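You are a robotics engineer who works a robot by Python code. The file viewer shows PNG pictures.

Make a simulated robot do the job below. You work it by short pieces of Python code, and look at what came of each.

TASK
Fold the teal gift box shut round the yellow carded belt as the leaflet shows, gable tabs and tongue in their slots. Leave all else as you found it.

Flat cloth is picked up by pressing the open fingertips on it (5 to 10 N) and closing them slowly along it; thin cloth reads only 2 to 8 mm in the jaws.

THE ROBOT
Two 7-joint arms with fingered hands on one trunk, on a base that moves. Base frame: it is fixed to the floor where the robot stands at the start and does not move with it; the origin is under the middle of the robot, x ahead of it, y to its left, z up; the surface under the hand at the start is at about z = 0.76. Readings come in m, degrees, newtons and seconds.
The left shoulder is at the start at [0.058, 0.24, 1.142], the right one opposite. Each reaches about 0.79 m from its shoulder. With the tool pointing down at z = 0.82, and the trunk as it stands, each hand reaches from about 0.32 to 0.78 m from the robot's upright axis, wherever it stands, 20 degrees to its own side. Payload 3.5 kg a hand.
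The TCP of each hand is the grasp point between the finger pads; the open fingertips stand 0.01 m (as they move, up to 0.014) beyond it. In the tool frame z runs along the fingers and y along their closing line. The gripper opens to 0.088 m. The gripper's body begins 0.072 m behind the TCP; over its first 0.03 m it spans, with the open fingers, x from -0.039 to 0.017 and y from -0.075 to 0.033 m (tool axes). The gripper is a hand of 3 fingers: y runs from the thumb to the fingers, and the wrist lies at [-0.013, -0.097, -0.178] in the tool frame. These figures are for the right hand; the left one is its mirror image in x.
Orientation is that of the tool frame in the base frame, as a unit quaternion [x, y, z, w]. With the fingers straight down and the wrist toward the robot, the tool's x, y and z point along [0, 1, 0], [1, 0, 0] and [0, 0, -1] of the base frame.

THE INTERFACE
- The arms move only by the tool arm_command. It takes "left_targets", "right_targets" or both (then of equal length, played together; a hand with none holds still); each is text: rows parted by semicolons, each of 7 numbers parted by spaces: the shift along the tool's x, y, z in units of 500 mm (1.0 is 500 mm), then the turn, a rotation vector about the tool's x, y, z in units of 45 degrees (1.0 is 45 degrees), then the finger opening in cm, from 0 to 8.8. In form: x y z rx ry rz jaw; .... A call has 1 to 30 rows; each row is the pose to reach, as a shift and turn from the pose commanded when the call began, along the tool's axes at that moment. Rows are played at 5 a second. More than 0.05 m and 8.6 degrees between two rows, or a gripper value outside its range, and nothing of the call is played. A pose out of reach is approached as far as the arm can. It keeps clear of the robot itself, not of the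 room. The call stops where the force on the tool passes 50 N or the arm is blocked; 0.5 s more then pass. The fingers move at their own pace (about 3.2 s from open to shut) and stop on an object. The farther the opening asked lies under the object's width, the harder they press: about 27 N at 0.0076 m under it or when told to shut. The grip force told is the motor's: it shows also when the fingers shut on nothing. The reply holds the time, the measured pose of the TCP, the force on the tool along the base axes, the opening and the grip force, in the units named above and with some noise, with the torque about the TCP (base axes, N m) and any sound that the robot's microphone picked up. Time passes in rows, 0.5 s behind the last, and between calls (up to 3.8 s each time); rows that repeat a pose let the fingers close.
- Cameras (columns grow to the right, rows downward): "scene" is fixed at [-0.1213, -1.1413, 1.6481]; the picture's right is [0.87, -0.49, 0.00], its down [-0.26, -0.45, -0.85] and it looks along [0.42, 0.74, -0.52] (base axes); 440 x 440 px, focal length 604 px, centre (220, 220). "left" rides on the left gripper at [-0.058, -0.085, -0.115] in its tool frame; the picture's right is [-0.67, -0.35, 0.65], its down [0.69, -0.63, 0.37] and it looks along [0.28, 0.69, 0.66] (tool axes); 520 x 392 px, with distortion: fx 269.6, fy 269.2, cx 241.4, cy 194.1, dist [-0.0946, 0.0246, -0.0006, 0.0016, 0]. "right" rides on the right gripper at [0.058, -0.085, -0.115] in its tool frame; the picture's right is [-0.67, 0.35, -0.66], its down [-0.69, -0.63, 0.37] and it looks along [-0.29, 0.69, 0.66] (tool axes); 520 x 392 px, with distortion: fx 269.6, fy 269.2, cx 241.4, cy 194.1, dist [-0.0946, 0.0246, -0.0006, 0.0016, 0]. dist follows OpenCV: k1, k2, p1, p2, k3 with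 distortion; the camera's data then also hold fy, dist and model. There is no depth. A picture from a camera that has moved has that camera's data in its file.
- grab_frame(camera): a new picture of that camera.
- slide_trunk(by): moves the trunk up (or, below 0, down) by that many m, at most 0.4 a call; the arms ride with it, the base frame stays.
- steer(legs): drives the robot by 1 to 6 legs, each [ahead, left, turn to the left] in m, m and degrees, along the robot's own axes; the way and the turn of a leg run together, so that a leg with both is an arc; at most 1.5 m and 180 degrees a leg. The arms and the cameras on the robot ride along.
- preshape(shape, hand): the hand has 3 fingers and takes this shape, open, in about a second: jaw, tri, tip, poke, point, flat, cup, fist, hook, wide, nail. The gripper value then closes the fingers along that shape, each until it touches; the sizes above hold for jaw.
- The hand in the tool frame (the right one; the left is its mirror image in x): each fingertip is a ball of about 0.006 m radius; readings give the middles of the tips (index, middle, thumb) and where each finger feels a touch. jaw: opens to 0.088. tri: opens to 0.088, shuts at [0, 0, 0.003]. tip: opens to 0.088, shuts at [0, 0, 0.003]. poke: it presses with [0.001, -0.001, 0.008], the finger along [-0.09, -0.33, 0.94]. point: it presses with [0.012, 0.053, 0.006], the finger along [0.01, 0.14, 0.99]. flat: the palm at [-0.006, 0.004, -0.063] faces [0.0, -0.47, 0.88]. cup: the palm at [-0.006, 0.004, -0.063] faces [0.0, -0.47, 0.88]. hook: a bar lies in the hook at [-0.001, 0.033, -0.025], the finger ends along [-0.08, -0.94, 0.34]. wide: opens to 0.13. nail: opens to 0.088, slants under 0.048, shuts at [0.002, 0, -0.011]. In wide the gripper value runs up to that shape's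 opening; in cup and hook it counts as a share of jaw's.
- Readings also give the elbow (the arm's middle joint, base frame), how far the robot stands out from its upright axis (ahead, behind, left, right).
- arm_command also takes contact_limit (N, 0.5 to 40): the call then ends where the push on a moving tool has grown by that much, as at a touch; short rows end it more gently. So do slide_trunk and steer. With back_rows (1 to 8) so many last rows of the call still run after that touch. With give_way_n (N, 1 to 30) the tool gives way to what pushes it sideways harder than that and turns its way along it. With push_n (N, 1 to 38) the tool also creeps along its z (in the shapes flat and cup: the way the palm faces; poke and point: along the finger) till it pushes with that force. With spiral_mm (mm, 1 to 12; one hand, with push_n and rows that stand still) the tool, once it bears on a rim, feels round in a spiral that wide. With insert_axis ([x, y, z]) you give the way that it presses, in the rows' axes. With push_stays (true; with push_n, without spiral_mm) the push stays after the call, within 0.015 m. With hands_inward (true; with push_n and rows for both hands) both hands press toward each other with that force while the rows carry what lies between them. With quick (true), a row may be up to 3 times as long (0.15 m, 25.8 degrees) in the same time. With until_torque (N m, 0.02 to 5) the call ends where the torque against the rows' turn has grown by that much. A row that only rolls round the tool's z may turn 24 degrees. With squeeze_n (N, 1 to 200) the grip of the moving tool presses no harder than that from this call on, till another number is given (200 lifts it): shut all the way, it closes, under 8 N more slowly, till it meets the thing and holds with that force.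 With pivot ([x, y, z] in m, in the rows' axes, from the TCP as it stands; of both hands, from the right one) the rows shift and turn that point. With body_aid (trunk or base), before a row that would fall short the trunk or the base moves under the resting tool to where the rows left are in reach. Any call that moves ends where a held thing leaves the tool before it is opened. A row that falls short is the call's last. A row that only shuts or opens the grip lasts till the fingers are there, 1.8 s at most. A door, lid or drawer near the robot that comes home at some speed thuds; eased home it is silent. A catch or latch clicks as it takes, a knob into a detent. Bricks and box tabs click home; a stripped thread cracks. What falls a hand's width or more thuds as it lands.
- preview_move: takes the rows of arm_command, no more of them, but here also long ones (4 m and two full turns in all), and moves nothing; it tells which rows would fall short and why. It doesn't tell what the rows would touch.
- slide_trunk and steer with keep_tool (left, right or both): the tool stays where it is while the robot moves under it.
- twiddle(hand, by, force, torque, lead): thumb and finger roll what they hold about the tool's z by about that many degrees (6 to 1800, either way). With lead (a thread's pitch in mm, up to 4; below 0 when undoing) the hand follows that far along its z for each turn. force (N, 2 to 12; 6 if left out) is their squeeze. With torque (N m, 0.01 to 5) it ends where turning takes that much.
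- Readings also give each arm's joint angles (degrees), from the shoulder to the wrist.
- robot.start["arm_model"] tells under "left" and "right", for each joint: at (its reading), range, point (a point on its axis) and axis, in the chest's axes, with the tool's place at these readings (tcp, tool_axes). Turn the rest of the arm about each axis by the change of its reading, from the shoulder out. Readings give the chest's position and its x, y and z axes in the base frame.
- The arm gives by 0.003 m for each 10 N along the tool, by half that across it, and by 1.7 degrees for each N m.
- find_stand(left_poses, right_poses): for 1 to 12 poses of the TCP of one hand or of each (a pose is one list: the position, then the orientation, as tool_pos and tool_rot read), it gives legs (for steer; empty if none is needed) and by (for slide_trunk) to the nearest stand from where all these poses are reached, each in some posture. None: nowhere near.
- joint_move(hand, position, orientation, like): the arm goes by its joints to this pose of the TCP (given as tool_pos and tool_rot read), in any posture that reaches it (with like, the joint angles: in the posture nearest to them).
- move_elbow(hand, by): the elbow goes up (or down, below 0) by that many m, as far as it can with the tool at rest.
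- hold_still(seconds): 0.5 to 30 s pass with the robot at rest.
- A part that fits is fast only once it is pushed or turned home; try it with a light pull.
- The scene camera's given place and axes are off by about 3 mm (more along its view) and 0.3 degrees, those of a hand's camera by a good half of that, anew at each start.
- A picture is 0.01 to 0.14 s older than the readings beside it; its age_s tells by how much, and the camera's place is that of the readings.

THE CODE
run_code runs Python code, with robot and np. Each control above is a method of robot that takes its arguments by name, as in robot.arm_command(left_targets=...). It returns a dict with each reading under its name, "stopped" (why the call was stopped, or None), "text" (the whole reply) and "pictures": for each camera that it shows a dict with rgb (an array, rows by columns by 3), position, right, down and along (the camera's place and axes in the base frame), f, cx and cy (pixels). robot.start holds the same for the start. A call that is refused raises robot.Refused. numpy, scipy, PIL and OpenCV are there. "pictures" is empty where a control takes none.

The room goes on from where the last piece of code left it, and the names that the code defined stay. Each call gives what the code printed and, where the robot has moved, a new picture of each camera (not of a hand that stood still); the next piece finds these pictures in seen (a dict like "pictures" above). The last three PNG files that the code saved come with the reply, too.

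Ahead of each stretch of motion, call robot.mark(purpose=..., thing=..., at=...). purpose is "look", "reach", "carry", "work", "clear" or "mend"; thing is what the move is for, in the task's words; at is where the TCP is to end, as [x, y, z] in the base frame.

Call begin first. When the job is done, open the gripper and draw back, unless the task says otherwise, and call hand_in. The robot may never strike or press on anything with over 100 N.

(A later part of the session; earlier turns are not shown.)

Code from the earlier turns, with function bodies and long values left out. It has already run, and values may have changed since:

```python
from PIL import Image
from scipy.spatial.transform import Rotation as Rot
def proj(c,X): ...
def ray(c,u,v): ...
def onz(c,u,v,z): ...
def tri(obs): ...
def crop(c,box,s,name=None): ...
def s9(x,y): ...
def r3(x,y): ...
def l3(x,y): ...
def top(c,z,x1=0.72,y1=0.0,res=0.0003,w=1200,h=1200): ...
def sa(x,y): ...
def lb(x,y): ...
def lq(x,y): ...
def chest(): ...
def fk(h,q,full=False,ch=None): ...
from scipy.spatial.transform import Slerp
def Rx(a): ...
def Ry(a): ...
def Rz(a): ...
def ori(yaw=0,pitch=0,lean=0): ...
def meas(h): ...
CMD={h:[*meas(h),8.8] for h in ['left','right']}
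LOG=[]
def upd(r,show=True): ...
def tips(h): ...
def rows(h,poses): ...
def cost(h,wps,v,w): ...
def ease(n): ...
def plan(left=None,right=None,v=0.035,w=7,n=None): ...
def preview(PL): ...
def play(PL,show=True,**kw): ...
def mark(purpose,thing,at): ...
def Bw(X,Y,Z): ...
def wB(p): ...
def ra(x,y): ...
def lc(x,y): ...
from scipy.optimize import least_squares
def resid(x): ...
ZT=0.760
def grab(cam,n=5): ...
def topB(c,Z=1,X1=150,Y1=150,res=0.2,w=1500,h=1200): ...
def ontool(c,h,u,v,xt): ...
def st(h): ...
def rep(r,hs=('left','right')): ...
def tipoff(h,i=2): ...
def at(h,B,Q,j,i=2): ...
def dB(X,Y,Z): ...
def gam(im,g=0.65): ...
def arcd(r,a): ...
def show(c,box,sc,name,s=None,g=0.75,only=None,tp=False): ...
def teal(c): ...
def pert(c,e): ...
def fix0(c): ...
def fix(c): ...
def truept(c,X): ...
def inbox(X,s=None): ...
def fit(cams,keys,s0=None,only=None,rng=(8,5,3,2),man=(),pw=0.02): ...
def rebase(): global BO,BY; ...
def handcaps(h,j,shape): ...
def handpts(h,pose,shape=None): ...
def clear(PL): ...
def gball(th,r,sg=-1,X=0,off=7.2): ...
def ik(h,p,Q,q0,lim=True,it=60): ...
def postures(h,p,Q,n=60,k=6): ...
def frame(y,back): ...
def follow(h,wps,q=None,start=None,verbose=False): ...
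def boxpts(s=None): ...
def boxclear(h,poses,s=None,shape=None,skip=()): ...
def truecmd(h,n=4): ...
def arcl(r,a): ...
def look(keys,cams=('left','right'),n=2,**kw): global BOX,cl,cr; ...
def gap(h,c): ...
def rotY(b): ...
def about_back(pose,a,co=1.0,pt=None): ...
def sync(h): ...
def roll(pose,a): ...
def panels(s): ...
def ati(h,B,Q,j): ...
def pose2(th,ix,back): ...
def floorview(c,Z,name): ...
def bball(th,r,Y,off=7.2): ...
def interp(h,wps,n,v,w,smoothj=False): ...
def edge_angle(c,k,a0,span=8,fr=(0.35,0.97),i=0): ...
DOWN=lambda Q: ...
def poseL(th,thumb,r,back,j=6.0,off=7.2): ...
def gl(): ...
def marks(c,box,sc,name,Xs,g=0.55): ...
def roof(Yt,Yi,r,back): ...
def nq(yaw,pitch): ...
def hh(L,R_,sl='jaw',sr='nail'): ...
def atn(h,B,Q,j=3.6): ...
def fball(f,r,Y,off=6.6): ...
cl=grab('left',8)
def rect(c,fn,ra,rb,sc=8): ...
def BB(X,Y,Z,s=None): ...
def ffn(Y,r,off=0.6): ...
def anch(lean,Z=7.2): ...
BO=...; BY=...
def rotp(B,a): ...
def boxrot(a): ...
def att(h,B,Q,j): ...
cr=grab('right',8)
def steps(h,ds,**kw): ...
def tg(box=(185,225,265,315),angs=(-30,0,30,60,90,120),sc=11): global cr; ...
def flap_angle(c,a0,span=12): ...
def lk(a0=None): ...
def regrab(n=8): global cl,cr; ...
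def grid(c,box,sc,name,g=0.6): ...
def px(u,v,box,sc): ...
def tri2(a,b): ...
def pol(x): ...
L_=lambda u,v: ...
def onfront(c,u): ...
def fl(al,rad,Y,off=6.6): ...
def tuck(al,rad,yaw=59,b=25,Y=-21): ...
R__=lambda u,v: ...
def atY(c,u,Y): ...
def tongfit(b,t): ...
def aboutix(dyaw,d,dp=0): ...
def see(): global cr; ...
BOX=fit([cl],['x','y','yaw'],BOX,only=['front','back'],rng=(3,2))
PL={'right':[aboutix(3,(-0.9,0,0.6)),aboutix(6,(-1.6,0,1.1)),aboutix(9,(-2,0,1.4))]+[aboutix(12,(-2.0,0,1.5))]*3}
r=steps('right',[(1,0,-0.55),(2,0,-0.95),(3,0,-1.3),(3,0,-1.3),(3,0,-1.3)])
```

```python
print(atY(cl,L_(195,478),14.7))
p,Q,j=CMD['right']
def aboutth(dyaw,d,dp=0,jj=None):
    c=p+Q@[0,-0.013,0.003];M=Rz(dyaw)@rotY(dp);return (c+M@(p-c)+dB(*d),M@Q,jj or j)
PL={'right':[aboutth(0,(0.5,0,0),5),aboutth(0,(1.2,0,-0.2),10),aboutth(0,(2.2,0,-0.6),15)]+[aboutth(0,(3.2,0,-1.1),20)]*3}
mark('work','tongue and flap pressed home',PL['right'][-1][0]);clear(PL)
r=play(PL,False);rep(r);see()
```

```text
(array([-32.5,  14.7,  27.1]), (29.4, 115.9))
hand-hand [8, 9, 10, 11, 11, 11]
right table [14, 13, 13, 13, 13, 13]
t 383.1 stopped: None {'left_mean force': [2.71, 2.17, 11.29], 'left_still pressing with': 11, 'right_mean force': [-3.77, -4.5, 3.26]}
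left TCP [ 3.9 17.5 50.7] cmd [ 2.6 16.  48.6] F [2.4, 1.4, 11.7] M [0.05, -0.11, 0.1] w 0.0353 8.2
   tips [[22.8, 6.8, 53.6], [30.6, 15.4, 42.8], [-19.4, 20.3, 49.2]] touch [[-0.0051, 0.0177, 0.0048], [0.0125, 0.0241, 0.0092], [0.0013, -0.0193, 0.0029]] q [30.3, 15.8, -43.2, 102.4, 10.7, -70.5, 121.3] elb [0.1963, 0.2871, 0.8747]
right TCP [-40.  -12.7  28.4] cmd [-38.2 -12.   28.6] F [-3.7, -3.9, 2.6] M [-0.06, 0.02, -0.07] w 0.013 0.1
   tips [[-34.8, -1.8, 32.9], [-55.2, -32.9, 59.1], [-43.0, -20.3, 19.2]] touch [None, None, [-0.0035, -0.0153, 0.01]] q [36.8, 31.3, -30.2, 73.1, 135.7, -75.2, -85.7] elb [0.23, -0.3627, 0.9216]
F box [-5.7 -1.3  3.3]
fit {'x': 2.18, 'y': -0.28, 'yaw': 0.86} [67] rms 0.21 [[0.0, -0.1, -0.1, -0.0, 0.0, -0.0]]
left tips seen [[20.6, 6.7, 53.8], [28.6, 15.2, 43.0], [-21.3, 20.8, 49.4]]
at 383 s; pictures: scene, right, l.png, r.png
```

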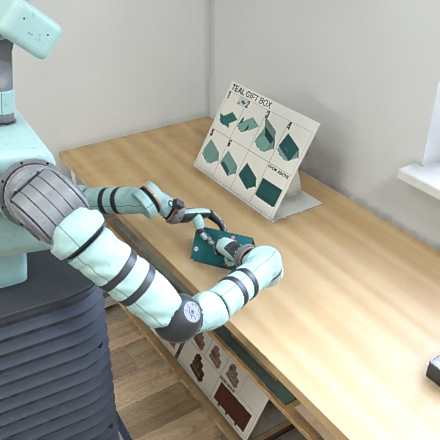

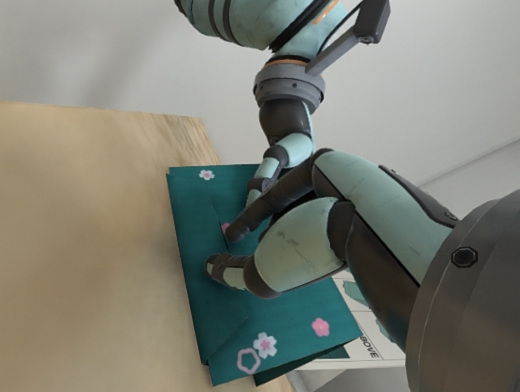

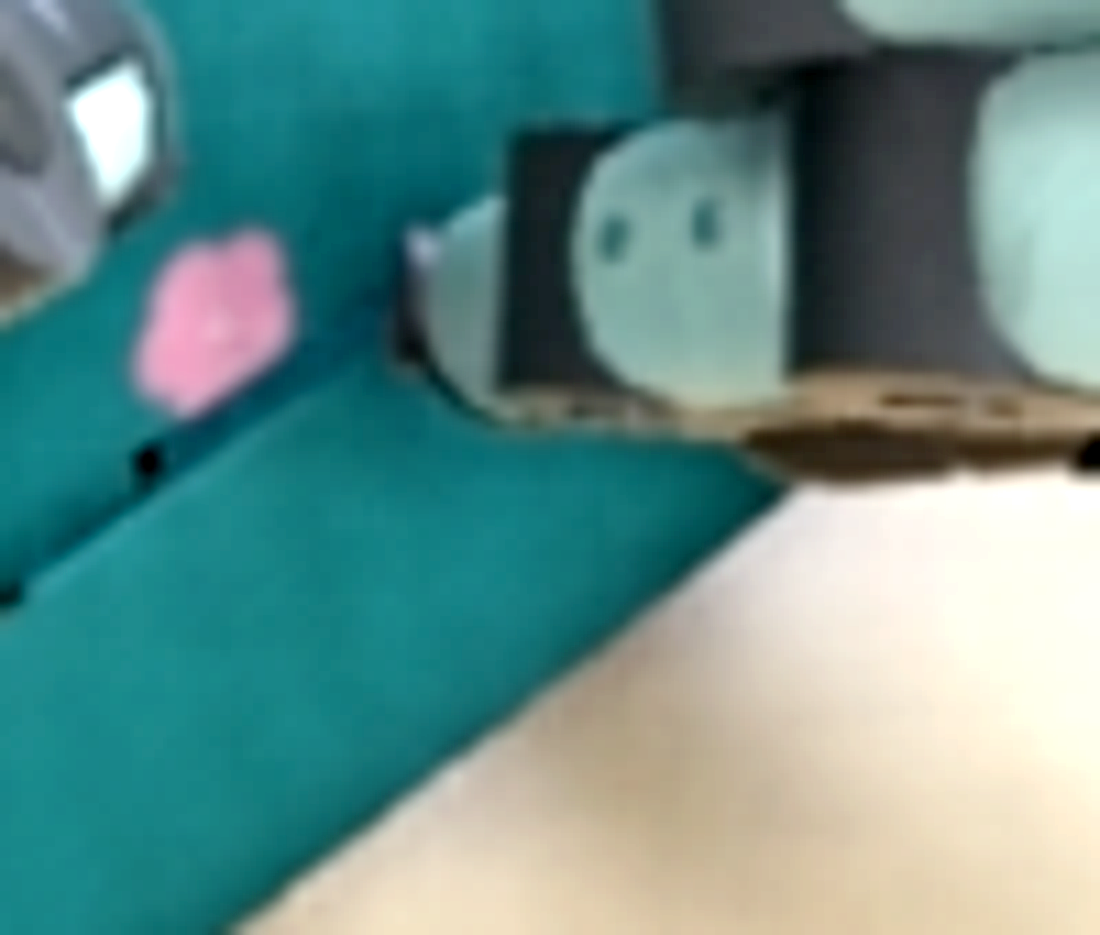

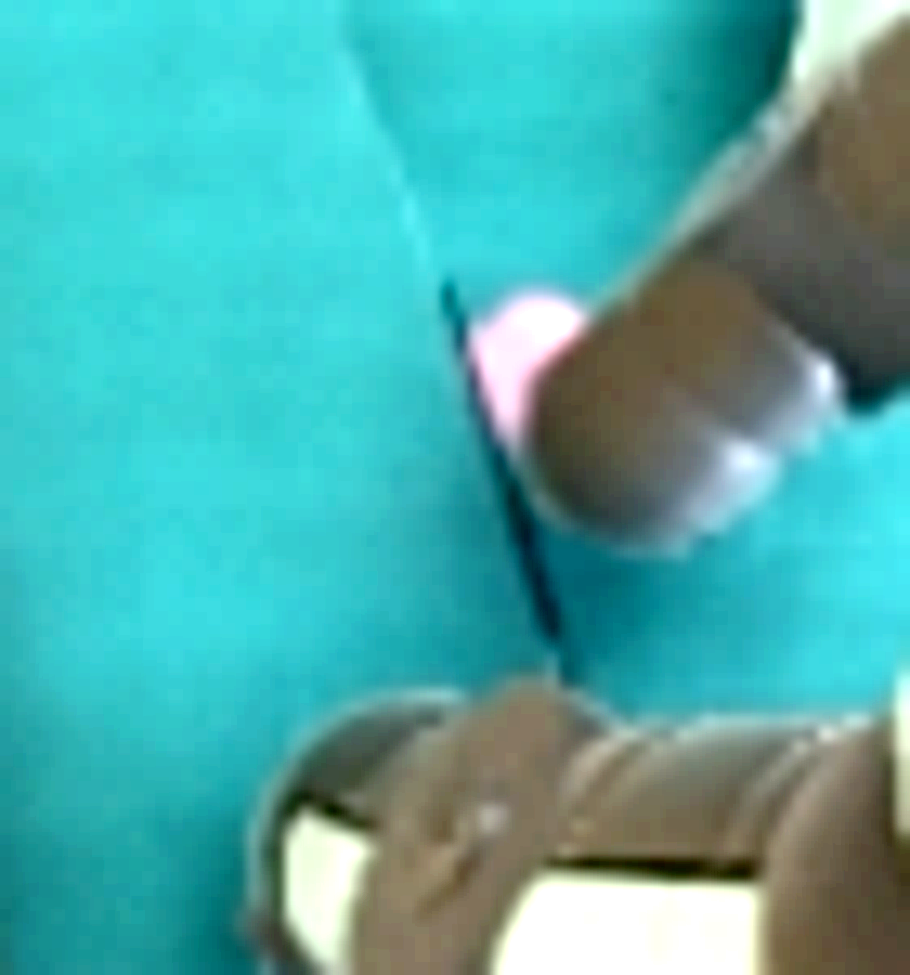

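```python
p,Q,j=CMD['right']
QE=nq(25,20)
WR=[(p+dB(-14,-2,8),Q,j),(p+dB(-45,-25,35),Slerp([0,1],Rot.from_matrix([Q,QE]))(0.3).as_matrix(),6.0),(Bw(-125,-110,110),QE,8.8)]
PL=plan(right=WR,v=0.014,w=6);print(len(PL['right']));preview(PL);clear(PL);boxclear('right',PL['right'],dict(BOX,flap=117,tong=90))
mark('clear','flap of the gift box',WR[-1][0])
r=play(PL,False,squeeze_n=200);rep(r)
BOX.update(flap=117,tong=90);look(['x','y','yaw','front'],cams=('left','right','scene'),n=4,only=['front','back'])
grid(cl,(240,240,400,392),6,'/tmp/l.png')
print(Bw(BOX['x'],BOX['y'],0),BY+BOX['yaw'])
```

```text
13
every row is in reach
right fingertips at the last pose, as now bent (base frame): [[0.493, -0.189, 0.873], [0.486, -0.218, 0.907], [0.48, -0.21, 0.864]]
hand-hand [15, 7, 18, 30, 43, 48, 60, 74, 88, 102, 116, 127, 133]
right table [15, 8, 16, 24, 33, 34, 42, 50, 58, 66, 74, 80, 84]
right box ['flap/0:6', 'flap/0:16', 'front/3:29', 'front/3:40', 'front/3:49', 'front/3:54', 'front/3:61', 'front/3:67', 'front/3:73', 'front/3:79', 'front/3:84', 'front/3:88', 'front/3:90']
t 386.3 stopped: None {'left_still pressing with': 11}
left TCP [ 3.4 17.5 50.7] cmd [ 2.6 16.  48.6] F [0.9, 0.2, 12.0] M [0.02, -0.03, 0.1] w 0.0353 8.8
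   tips [[22.4, 6.8, 53.7], [30.2, 15.3, 42.8], [-19.8, 20.2, 49.3]] touch [[-0.0054, 0.0163, 0.0051], [0.0122, 0.0243, 0.0086], [0.0006, -0.0193, 0.0027]] q [30.2, 15.8, -43.2, 102.5, 10.8, -70.5, 121.3] elb [0.1961, 0.2887, 0.8765]
right TCP [-124.4 -109.1  111.8] cmd [-125. -110.  110.] F [-0.4, 0.3, -0.1] M [-0.01, 0.01, 0.02] w 0.0794 0.0
   tips [[-84.5, -90.1, 124.6], [-135.4, -122.8, 147.5], [-167.2, -129.7, 93.9]] touch None q [32.5, 65.3, -33.1, 106.2, 112.1, -45.7, -29.3] elb [0.1819, -0.4922, 1.0287]
fit {'x': 0.07, 'y': -1.03, 'yaw': 0.25, 'front': 120.28} [73, 106, 53] rms 0.32 [[0.4, -0.2, -0.0, -0.0, 0.1, -0.0], [-0.3, -0.2, 0.1, 0.1, -0.1, -0.1], [0.0, -0.0, 0.1, 0.0, 0.0, 0.0]]
left tips seen [[22.0, 7.1, 53.9], [29.8, 15.6, 43.0], [-20.1, 20.8, 49.5]]
right tips seen [[-85.0, -87.8, 124.4], [-135.9, -120.5, 147.3], [-167.8, -127.4, 93.8]]
[ 0.52040333 -0.0392919   0.76      ] 37.40328261645656
at 394 s; pictures: scene, right, l.png
```

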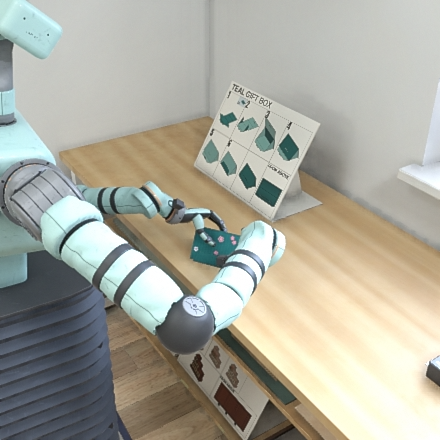

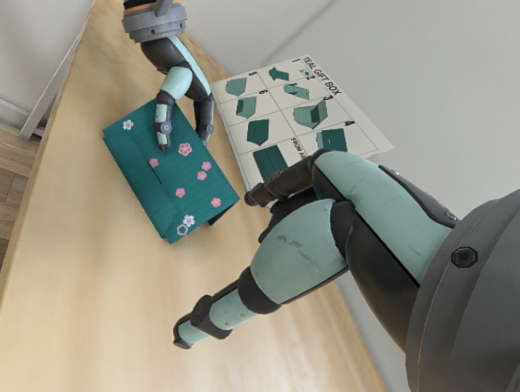

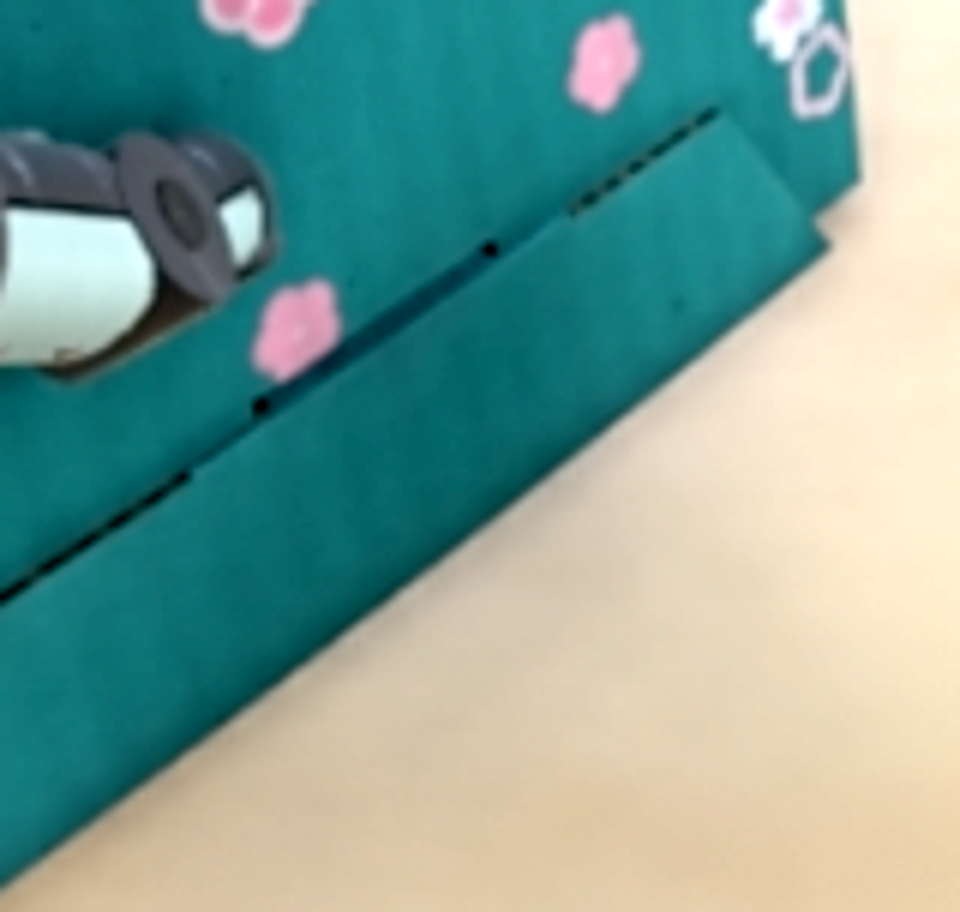

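```python
rebase();sync('left')
p,Q,j=CMD['left'];TGT=np.array([0.533,-0.071,ZT]);DY=-33
def mv(f): return (BO+(TGT-BO)*f+Rz(DY*f)@(p-BO)+[0,0,0.0018],Rz(DY*f)@Q,j)
W=[mv(f) for f in (0.33,0.67,1)]
old=CMD['left'];CMD['left']=list(mv(0));PL=plan(left=W,n=13);CMD['left']=old
PL['left']=[mv(0)]*2+PL['left'];preview(PL);clear(PL)
mark('carry','shut gift box back to its place',W[-1][0])
r=play(PL,False,push_n=2.5,insert_axis=DOWN(Q));rep(r,('left',))
d=wB(TGT);BOX.update(x=d[0],y=d[1],yaw=DY)
look(['x','y','yaw'],cams=('left','right','scene'),n=3,only=['front','back'],rng=(14,8,5,3,2))
print(Bw(BOX['x'],BOX['y'],0),BY+BOX['yaw'])
show(cl,np.array([0,0,520,392]),2,'/tmp/l.png',BOX,only=['front','flap'])
```

```text
left true cmd [ 2.8 17.4 46.9] mine [ 2.6 17.1 48.6] meas [ 3.4 18.5 50.7]
every row is in reach
left fingertips at the last pose, as now bent (base frame): [[0.555, -0.063, 0.811], [0.56, -0.054, 0.801], [0.512, -0.052, 0.808]]
hand-hand [133, 133, 133, 132, 130, 129, 128, 126, 125, 124, 122, 121, 119, 117, 116]
left table [33, 33, 33, 33, 33, 33, 33, 33, 33, 33, 33, 33, 33, 33, 33]
left true cmd [  3.3 -20.2  52.2] mine [  2.6 -19.7  48.7] meas [  3.3 -19.7  52.5]
t 400.5 stopped: None {}
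left TCP [  3.3 -19.7  52.5] cmd [  3.3 -20.2  52.2] F [-0.4, 0.8, 2.4] M [-0.04, -0.01, 0.06] w 0.0332 3.2
   tips [[12.4, -37.9, 54.7], [23.5, -35.0, 43.5], [-15.5, -4.0, 51.7]] touch [[-0.0036, 0.0155, 0.0063], [0.0111, 0.0208, 0.008], [0.0022, -0.0201, 0.004]] q [53.0, 30.4, -59.0, 86.8, 50.2, -35.5, 83.4] elb [0.2924, 0.33, 0.9648]
fit {'x': -8.12, 'y': -32.46, 'yaw': -32.46} [80, 94, 48] rms 0.32 [[0.6, 0.2, 0.4, -0.1, 0.1, 0.1], [0.1, -0.5, 0.4, 0.1, -0.0, -0.1], [-0.0, -0.0, 0.0, 0.1, 0.0, -0.0]]
left tips seen [[19.7, 5.8, 54.1], [27.5, 14.2, 43.0], [-21.9, 19.5, 51.2]]
right tips seen [[-34.3, -87.8, 124.5], [-59.9, -142.7, 147.4], [-83.0, -165.6, 93.7]]
[ 0.5336709 -0.0700062  0.76     ] 4.942462103630767
at 407 s; pictures: scene, left, l.png
```

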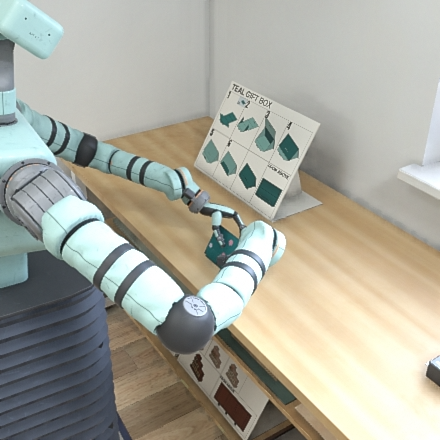

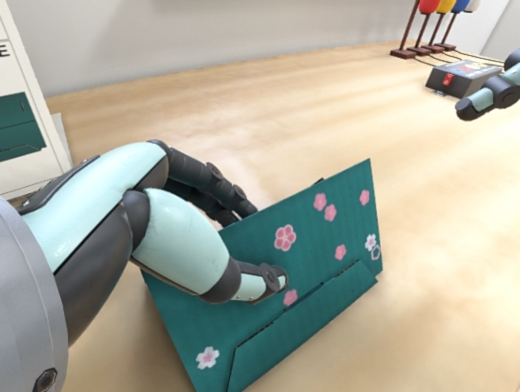

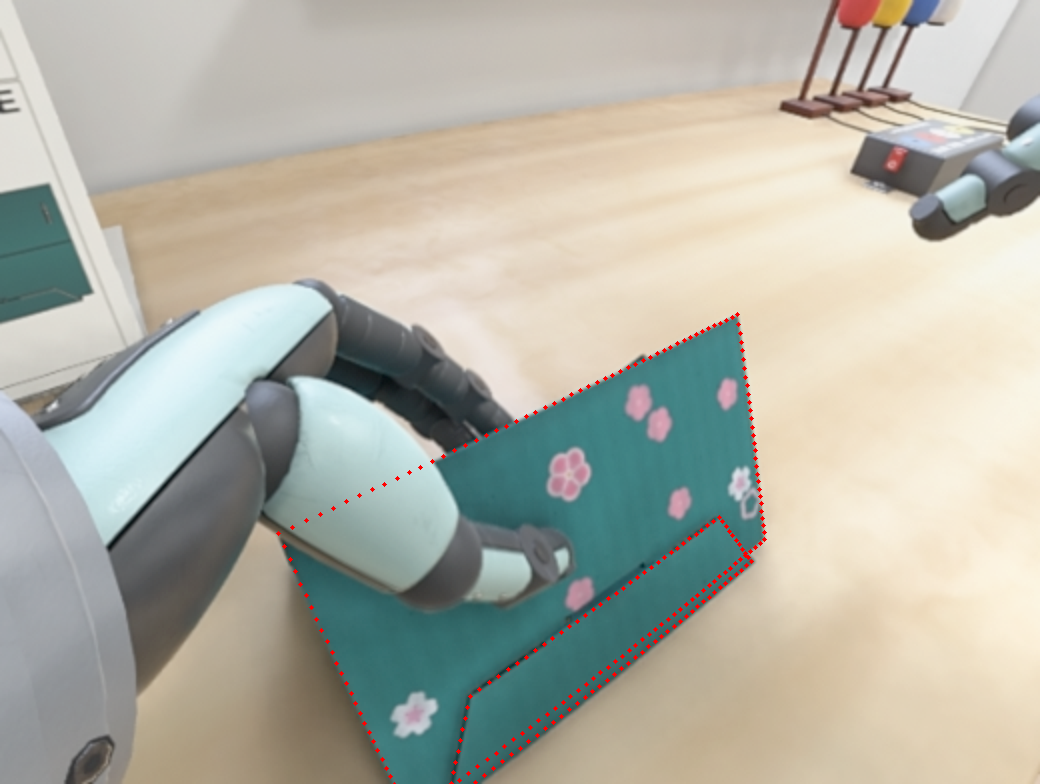

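```python
rebase()
p,Q,j=CMD['left'];pr,Qr,_=CMD['right']
PL=plan(left=[(p+dB(0,8,40),Q,8.8),(Bw(35,110,165),Q,8.8)],right=[(pr+dB(-25,-80,45),Qr,8.8)],n=11)
PL['left']=[(p+dB(0,0,0.5),Q,8.8),(p+dB(0,0,2),Q,8.8)]+PL['left'];PL['right']=[tuple(CMD['right'])]*2+PL['right']
preview(PL);clear(PL)
mark('clear','shut gift box',PL['left'][-1][0])
r=play(PL,False,squeeze_n=200);rep(r)
look(['x','y','yaw','front','back'],cams=('left','right','scene'),n=5,only=['front','back'])
print(Bw(BOX['x'],BOX['y'],0),BY+BOX['yaw'])
def around(c,name,m=15):
    u=proj(fix(c),np.concatenate(list(panels(BOX).values())));H,W_=c['rgb'].shape[:2]
    b=np.r_[np.maximum(u.min(0)-m,0),np.minimum(u.max(0)+m,[W_,H])].astype(int);show(c,b,max(2,int(900/max(b[2]-b[0],b[3]-b[1]))),name,None,g=0.6)
around(cl,'/tmp/l.png');around(cr,'/tmp/r.png');around(grab('scene',6),'/tmp/s.png',30)
```

```text
every row is in reach
left fingertips at the last pose, as now bent (base frame): [[0.578, 0.035, 0.926], [0.582, 0.043, 0.916], [0.533, 0.044, 0.923]]
right fingertips at the last pose, as now bent (base frame): [[0.489, -0.243, 0.93], [0.468, -0.3, 0.953], [0.447, -0.323, 0.9]]
hand-hand [121, 120, 122, 125, 133, 144, 158, 175, 195, 218, 243, 265, 276]
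left table [37, 38, 43, 57, 73, 86, 99, 111, 122, 132, 141, 146, 149]
right table [84, 84, 85, 89, 94, 99, 104, 108, 113, 118, 123, 127, 129]
t 414.8 stopped: None {}
left TCP [ 33.7 109.7 166.5] cmd [ 35. 110. 165.] F [-0.2, -0.1, -0.2] M [0.01, -0.01, 0.03] w 0.0818 0.1
   tips [[79.6, 93.5, 168.8], [83.4, 101.6, 158.2], [-14.6, 121.0, 165.7]] touch None q [60.0, 50.9, -54.7, 99.1, 76.3, -40.4, 75.5] elb [0.2962, 0.4116, 1.0465]
right TCP [ -83.7 -205.6  157.3] cmd [ -83.3 -207.1  155. ] F [0.1, -0.3, 0.1] M [0.02, 0.03, 0.02] w 0.0794 0.0
   tips [[-60.0, -168.3, 169.9], [-85.7, -223.0, 193.1], [-109.1, -245.9, 139.6]] touch None q [22.8, 76.9, -20.4, 105.9, 133.0, -52.7, -41.0] elb [0.1365, -0.5229, 1.0777]
fit {'x': 0.09, 'y': -5.35, 'yaw': -0.45, 'front': 116.16, 'back': 119.34} [78, 133, 78] rms 0.43 [[0.7, -0.1, -0.6, -0.1, 0.5, -0.2], [0.1, 0.1, 0.8, -0.1, 0.2, -0.0], [0.0, -0.0, 0.0, 0.0, 0.1, 0.0]]
left tips seen [[77.1, 97.9, 169.2], [80.9, 106.0, 158.5], [-17.1, 125.1, 166.4]]
right tips seen [[-57.8, -163.4, 170.0], [-83.2, -218.2, 193.0], [-106.4, -241.3, 139.5]]
[ 0.53422459 -0.07532431  0.76      ] 4.494430451121382
at 430 s; pictures: scene, right, left, l.png, r.png, s.png
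```

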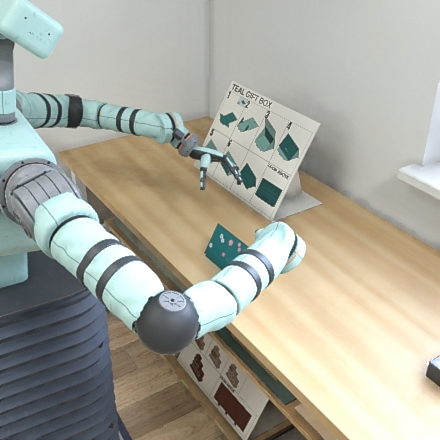

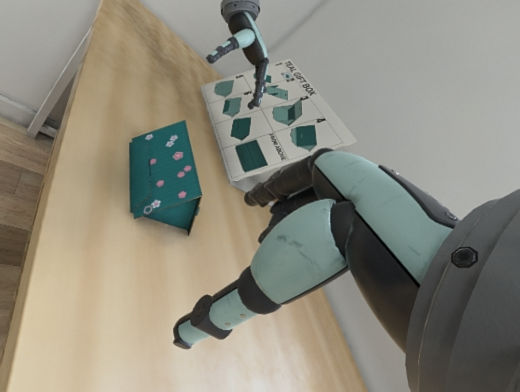

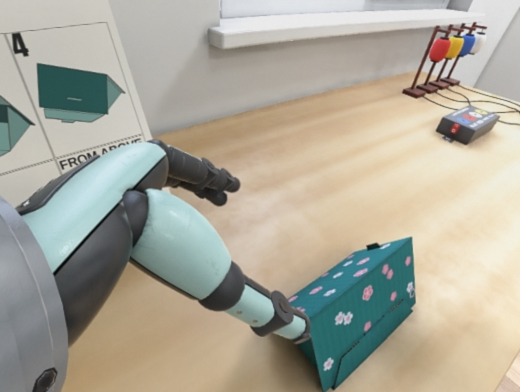

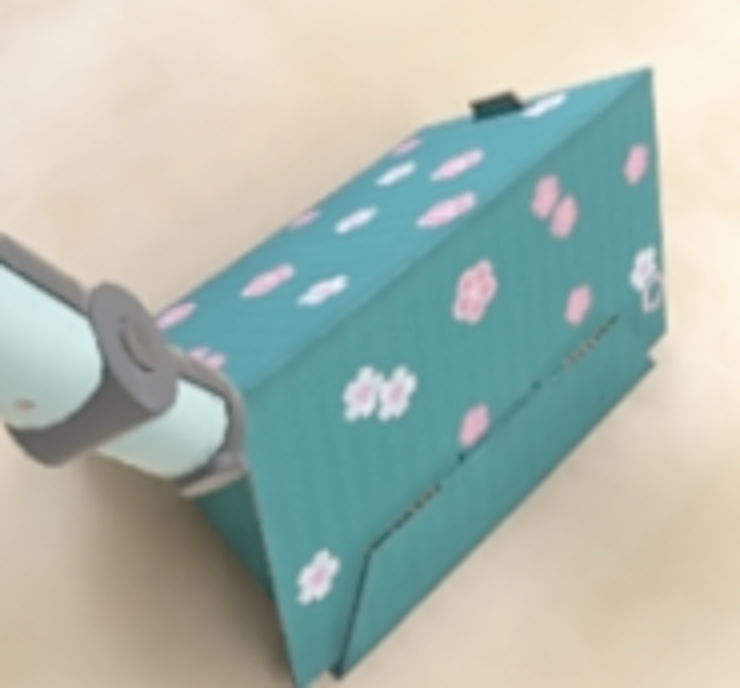

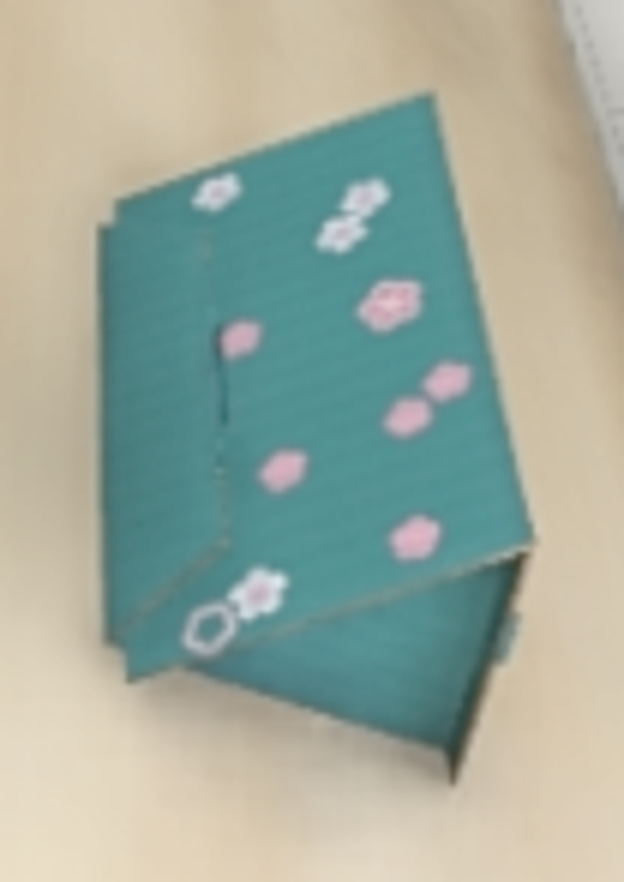

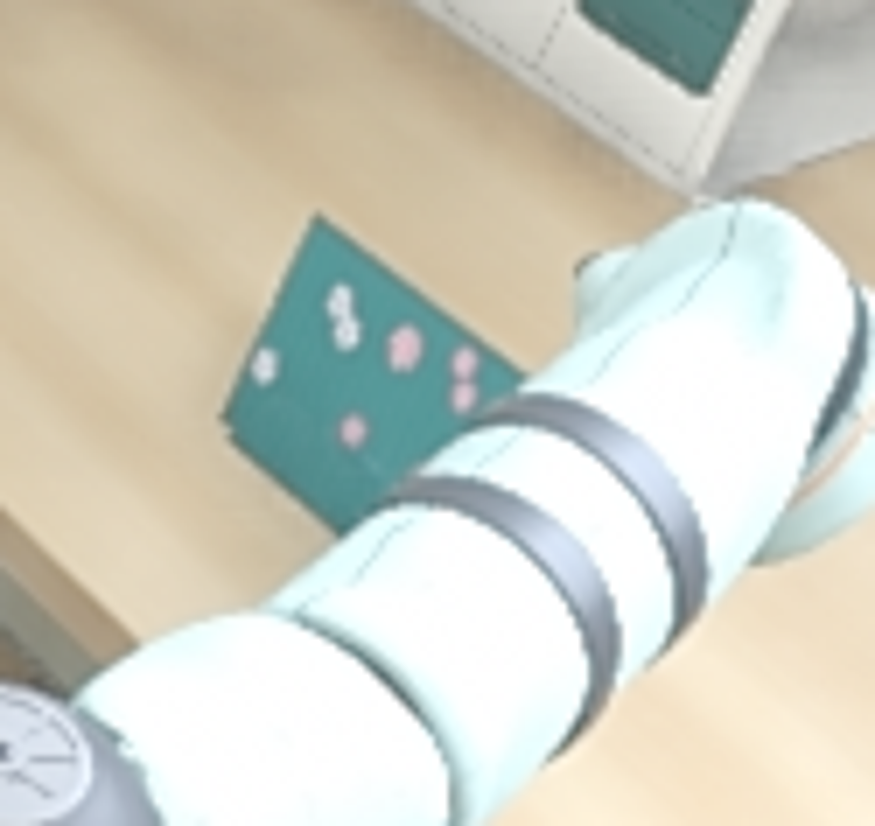

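```python
look(['x','y','yaw','front','back','flap'],cams=('left','right','scene'),n=6,rng=(4,3,2))
def around(c,name,m=15,s=None):
    u=proj(fix(c),np.concatenate(list(panels(BOX).values())));H,W_=c['rgb'].shape[:2]
    b=np.r_[np.maximum(u.min(0)-m,0),np.minimum(u.max(0)+m,[W_,H])].astype(int);show(c,b,max(2,int(1000/max(b[2]-b[0],b[3]-b[1]))),name,s,g=0.6)
around(cl,'/tmp/l.png',s=BOX);around(cr,'/tmp/r.png',s=BOX)
a=robot.start['pictures']['scene']['rgb'];b=grab('scene',3)['rgb']
Image.fromarray(np.hstack([a,b])).resize((1320,660),Image.BICUBIC).save('/tmp/s.png')
print([ (x.get('clock'),x['heard']) for x in LOG if 'heard' in x])
```

```text
fit {'x': -1.85, 'y': -6.72, 'yaw': -0.35, 'front': 118.58, 'back': 120.15, 'flap': 127.14} [163, 244, 129] rms 0.5 [[-0.2, 0.8, 0.3, -0.4, -0.1, 0.1], [-0.3, 0.7, 0.1, -0.3, -0.1, -0.1], [0.0, 0.0, 0.1, -0.1, 0.1, -0.0]]
left tips seen [[80.0, 101.7, 166.9], [83.8, 109.9, 156.3], [-14.3, 128.8, 164.5]]
right tips seen [[-56.9, -163.0, 168.6], [-82.4, -217.7, 192.0], [-105.8, -240.9, 138.7]]
[(245.9, 'click, click'), (381.4, 'click')]
at 445 s; pictures: l.png, r.png, s.png
```

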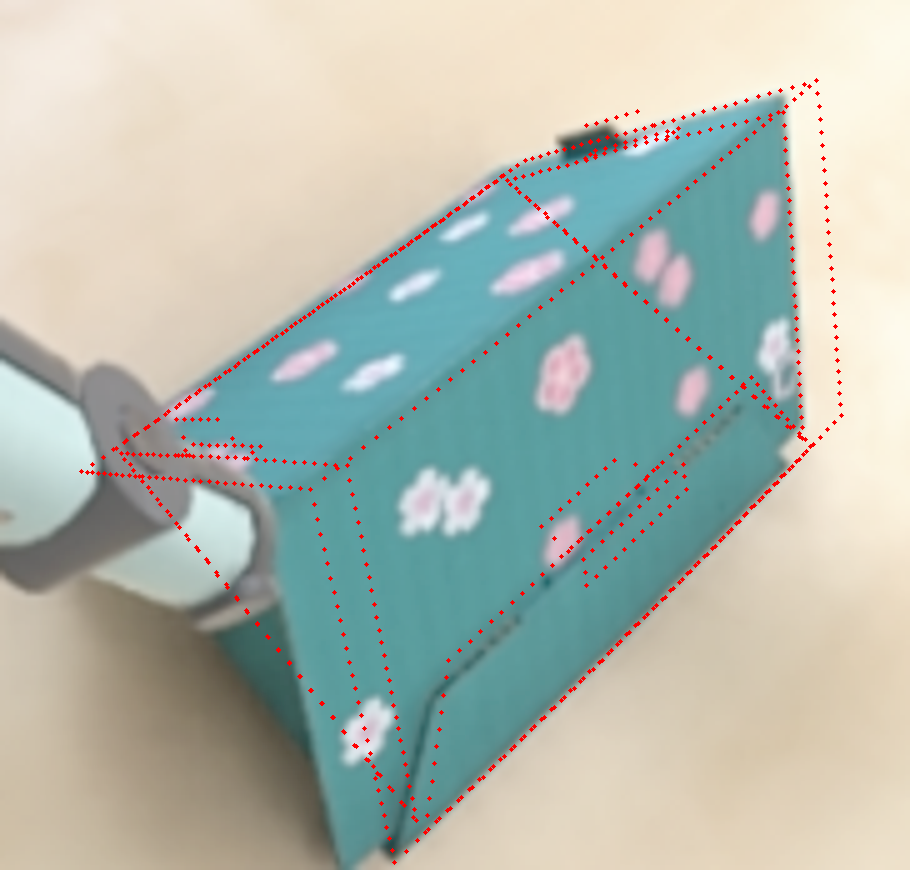

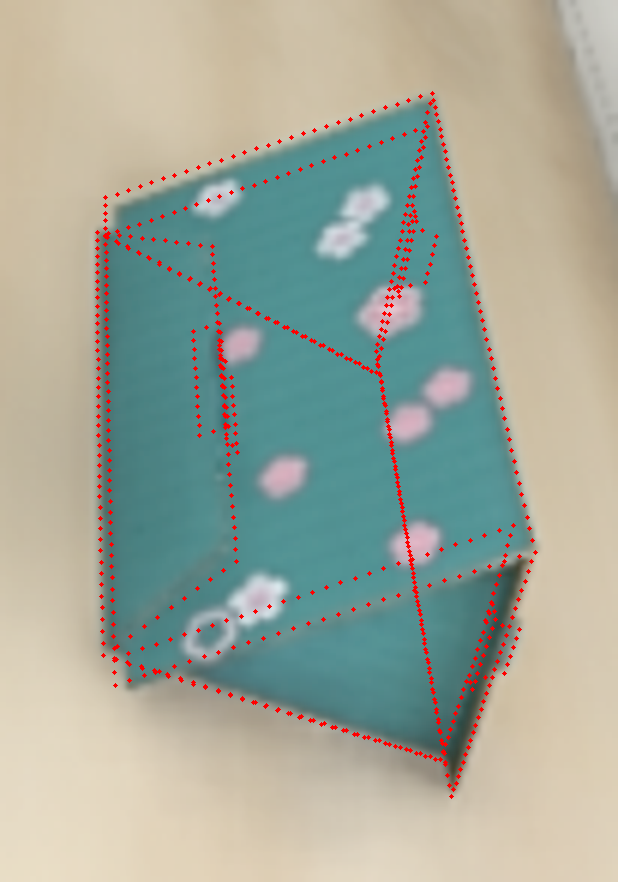

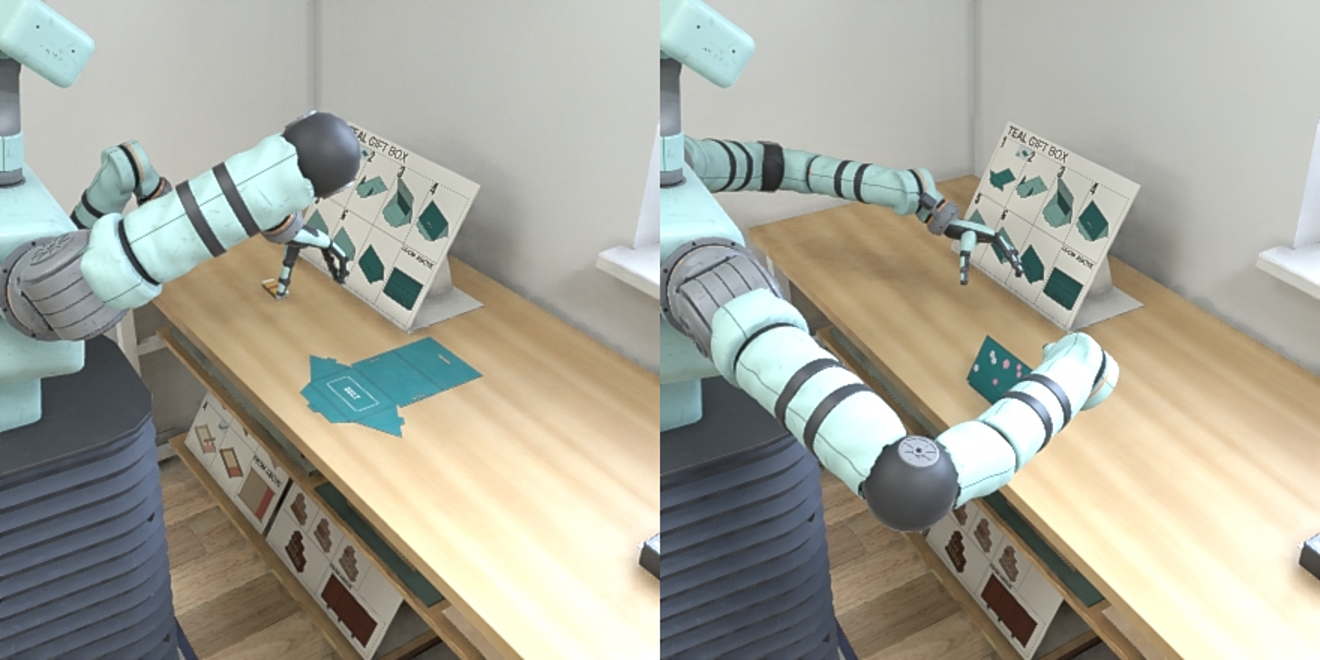

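```python
BOX.update(x=0,y=1.5,yaw=0,front=120,back=120,flap=117)
look(['x','y','yaw','front','back'],cams=('left','right','scene'),n=4,only=['front','back'],rng=(4,3,2))
print(Bw(BOX['x'],BOX['y'],0),BY+BOX['yaw'])
around(cl,'/tmp/l.png',s=BOX);around(cr,'/tmp/r.png',s=BOX)
```

```text
fit {'x': 0.16, 'y': -5.16, 'yaw': -0.46, 'front': 116.15, 'back': 119.36} [78, 134, 78] rms 0.43 [[0.7, -0.2, -0.6, -0.1, 0.4, -0.2], [0.1, 0.1, 0.8, -0.1, 0.2, -0.0], [0.0, -0.0, 0.0, 0.0, 0.1, 0.0]]
left tips seen [[77.1, 97.7, 169.2], [80.8, 105.9, 158.5], [-17.2, 124.9, 166.4]]
right tips seen [[-57.8, -163.6, 169.9], [-83.2, -218.4, 193.0], [-106.4, -241.5, 139.5]]
[ 0.53426987 -0.07513103  0.76      ] 4.477879847429825
at 454 s; pictures: l.png, r.png
```

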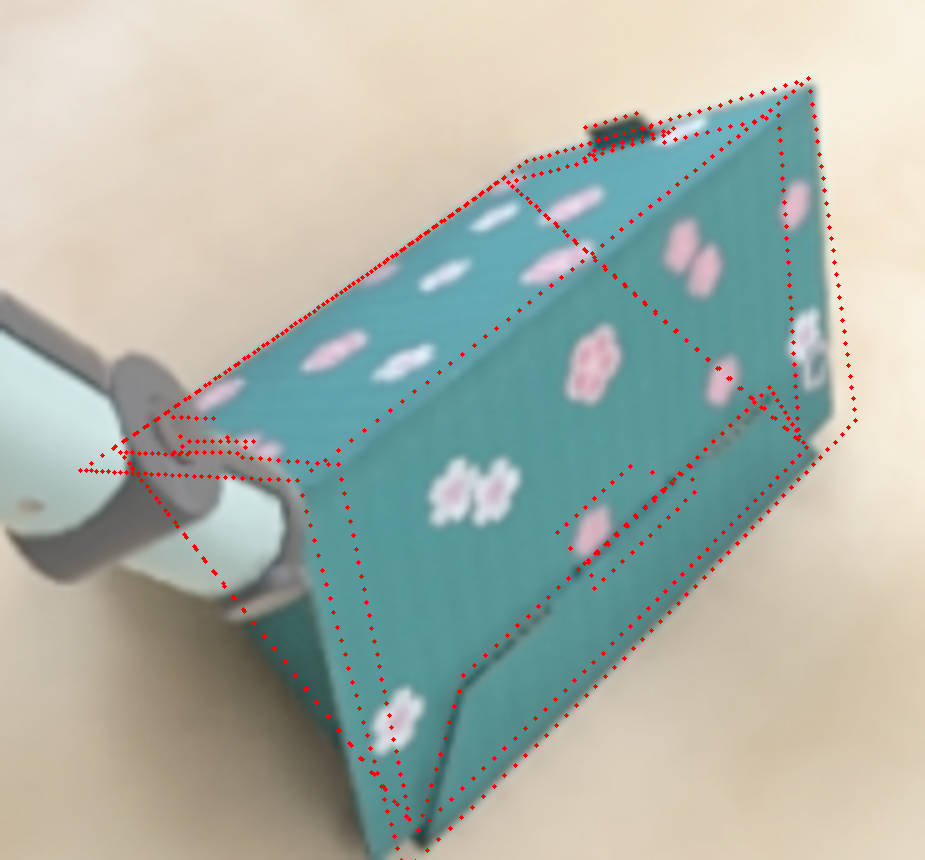

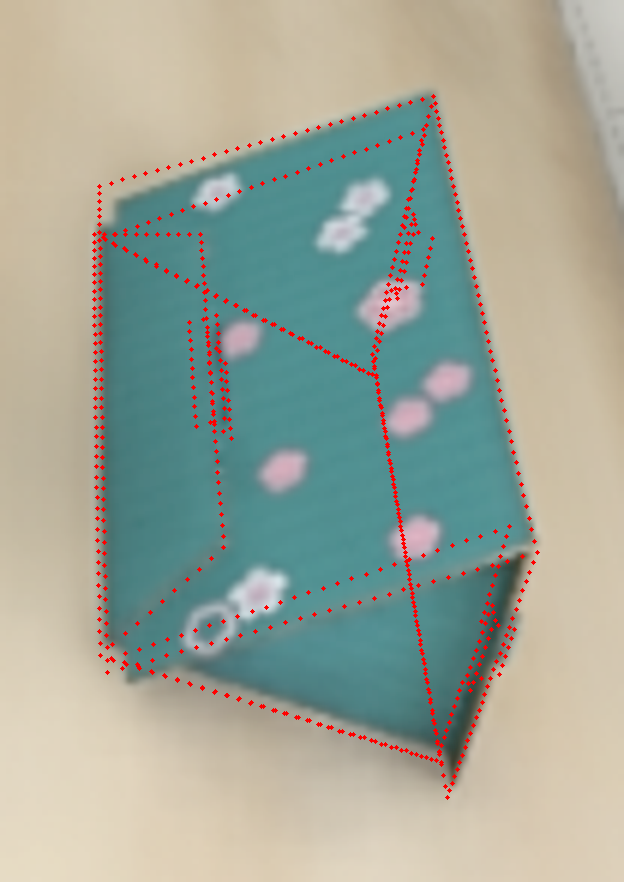

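```python
def cb(c,m=15):
    u=proj(fix(c),np.concatenate(list(panels(BOX).values())));H,W_=c['rgb'].shape[:2]
    b=np.r_[np.maximum(u.min(0)-m,0),np.minimum(u.max(0)+m,[W_,H])].astype(int);return b,max(2,int(1000/max(b[2]-b[0],b[3]-b[1])))
M_=[]
for c,pts in [(cl,[('back',1,527,160),('front',1,812,84),('front',2,834,415),('front',0,302,488),('front',3,372,866),('floor',2,819,456),('floor',3,421,851)]),(cr,[('front',0,434,92),('front',1,533,546),('front',2,128,684),('front',3,113,202),('back',1,454,787),('floor',3,97,227),('floor',2,104,643)])]:
    b,sc=cb(c);M_+=[(c,k,i,px(u,v,b,sc)) for k,i,u,v in pts]
keys=['x','y','yaw','front','back']
def rs(x):
    Pn=panels(dict(BOX,**dict(zip(keys,x))));cf={id(cl):pert(fix0(cl),x[5:11]),id(cr):pert(fix0(cr),x[11:])}
    return np.r_[np.concatenate([proj(cf[id(c)],Pn[k][i])-u for c,k,i,u in M_]),x[5:]/np.tile([1,1,1,.3,.3,.3],2)*0.5]
so=least_squares(rs,np.r_[0,0,0,120,120,np.zeros(12)]);print(dict(zip(keys,so.x.round(1))),np.sqrt(np.mean(so.fun**2)).round(2))
BOX.update(zip(keys,so.x));cl['e']=so.x[5:11];cr['e']=so.x[11:]
around(cl,'/tmp/l.png',s=BOX);around(cr,'/tmp/r.png',s=BOX);print(Bw(BOX['x'],BOX['y'],0),BY+BOX['yaw'])
```

```text
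{'x': np.float64(0.2), 'y': np.float64(-2.0), 'yaw': np.float64(-0.3), 'front': np.float64(120.9), 'back': np.float64(119.5)} 0.51
[ 0.53404677 -0.07195406  0.76      ] 4.6438251185288175
at 454 s; pictures: l.png, r.png
```

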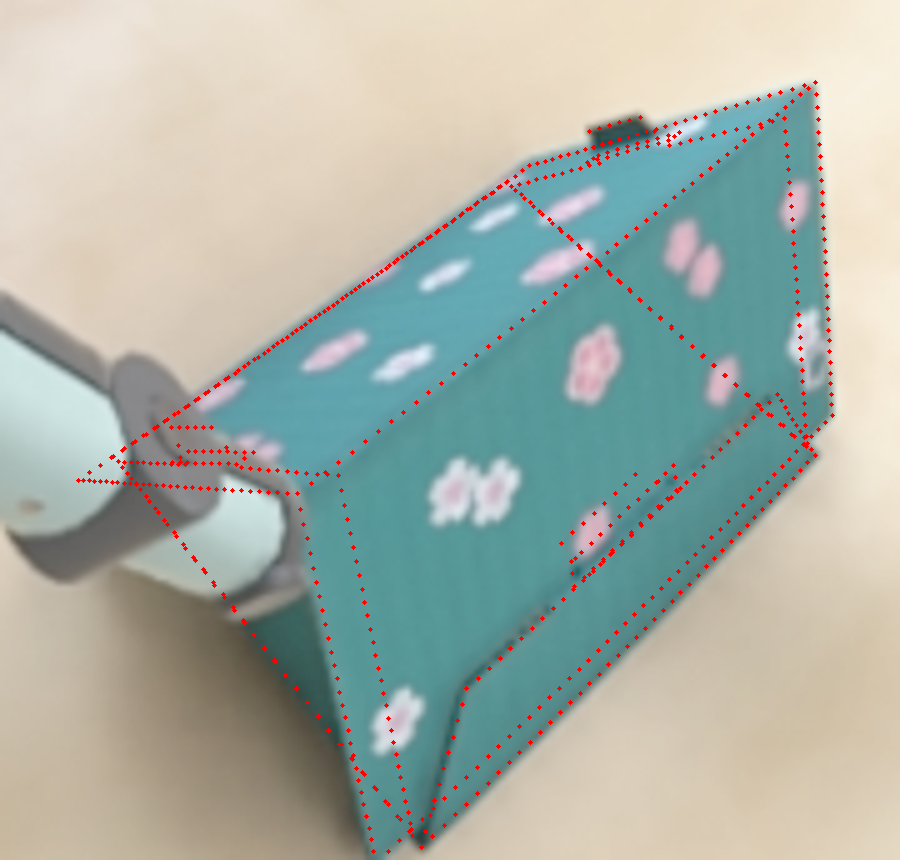

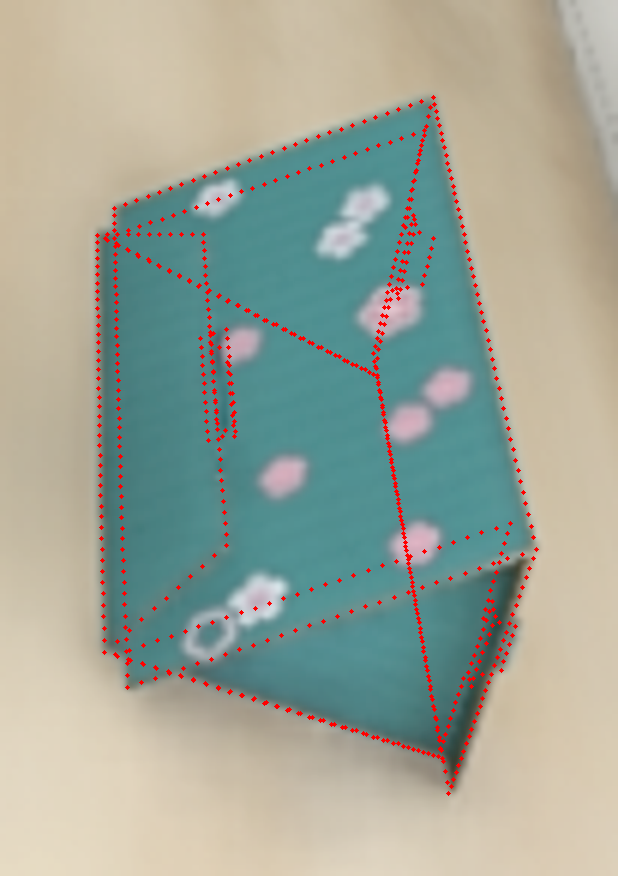

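Request:
hand_in()

```text
Handed in.
```

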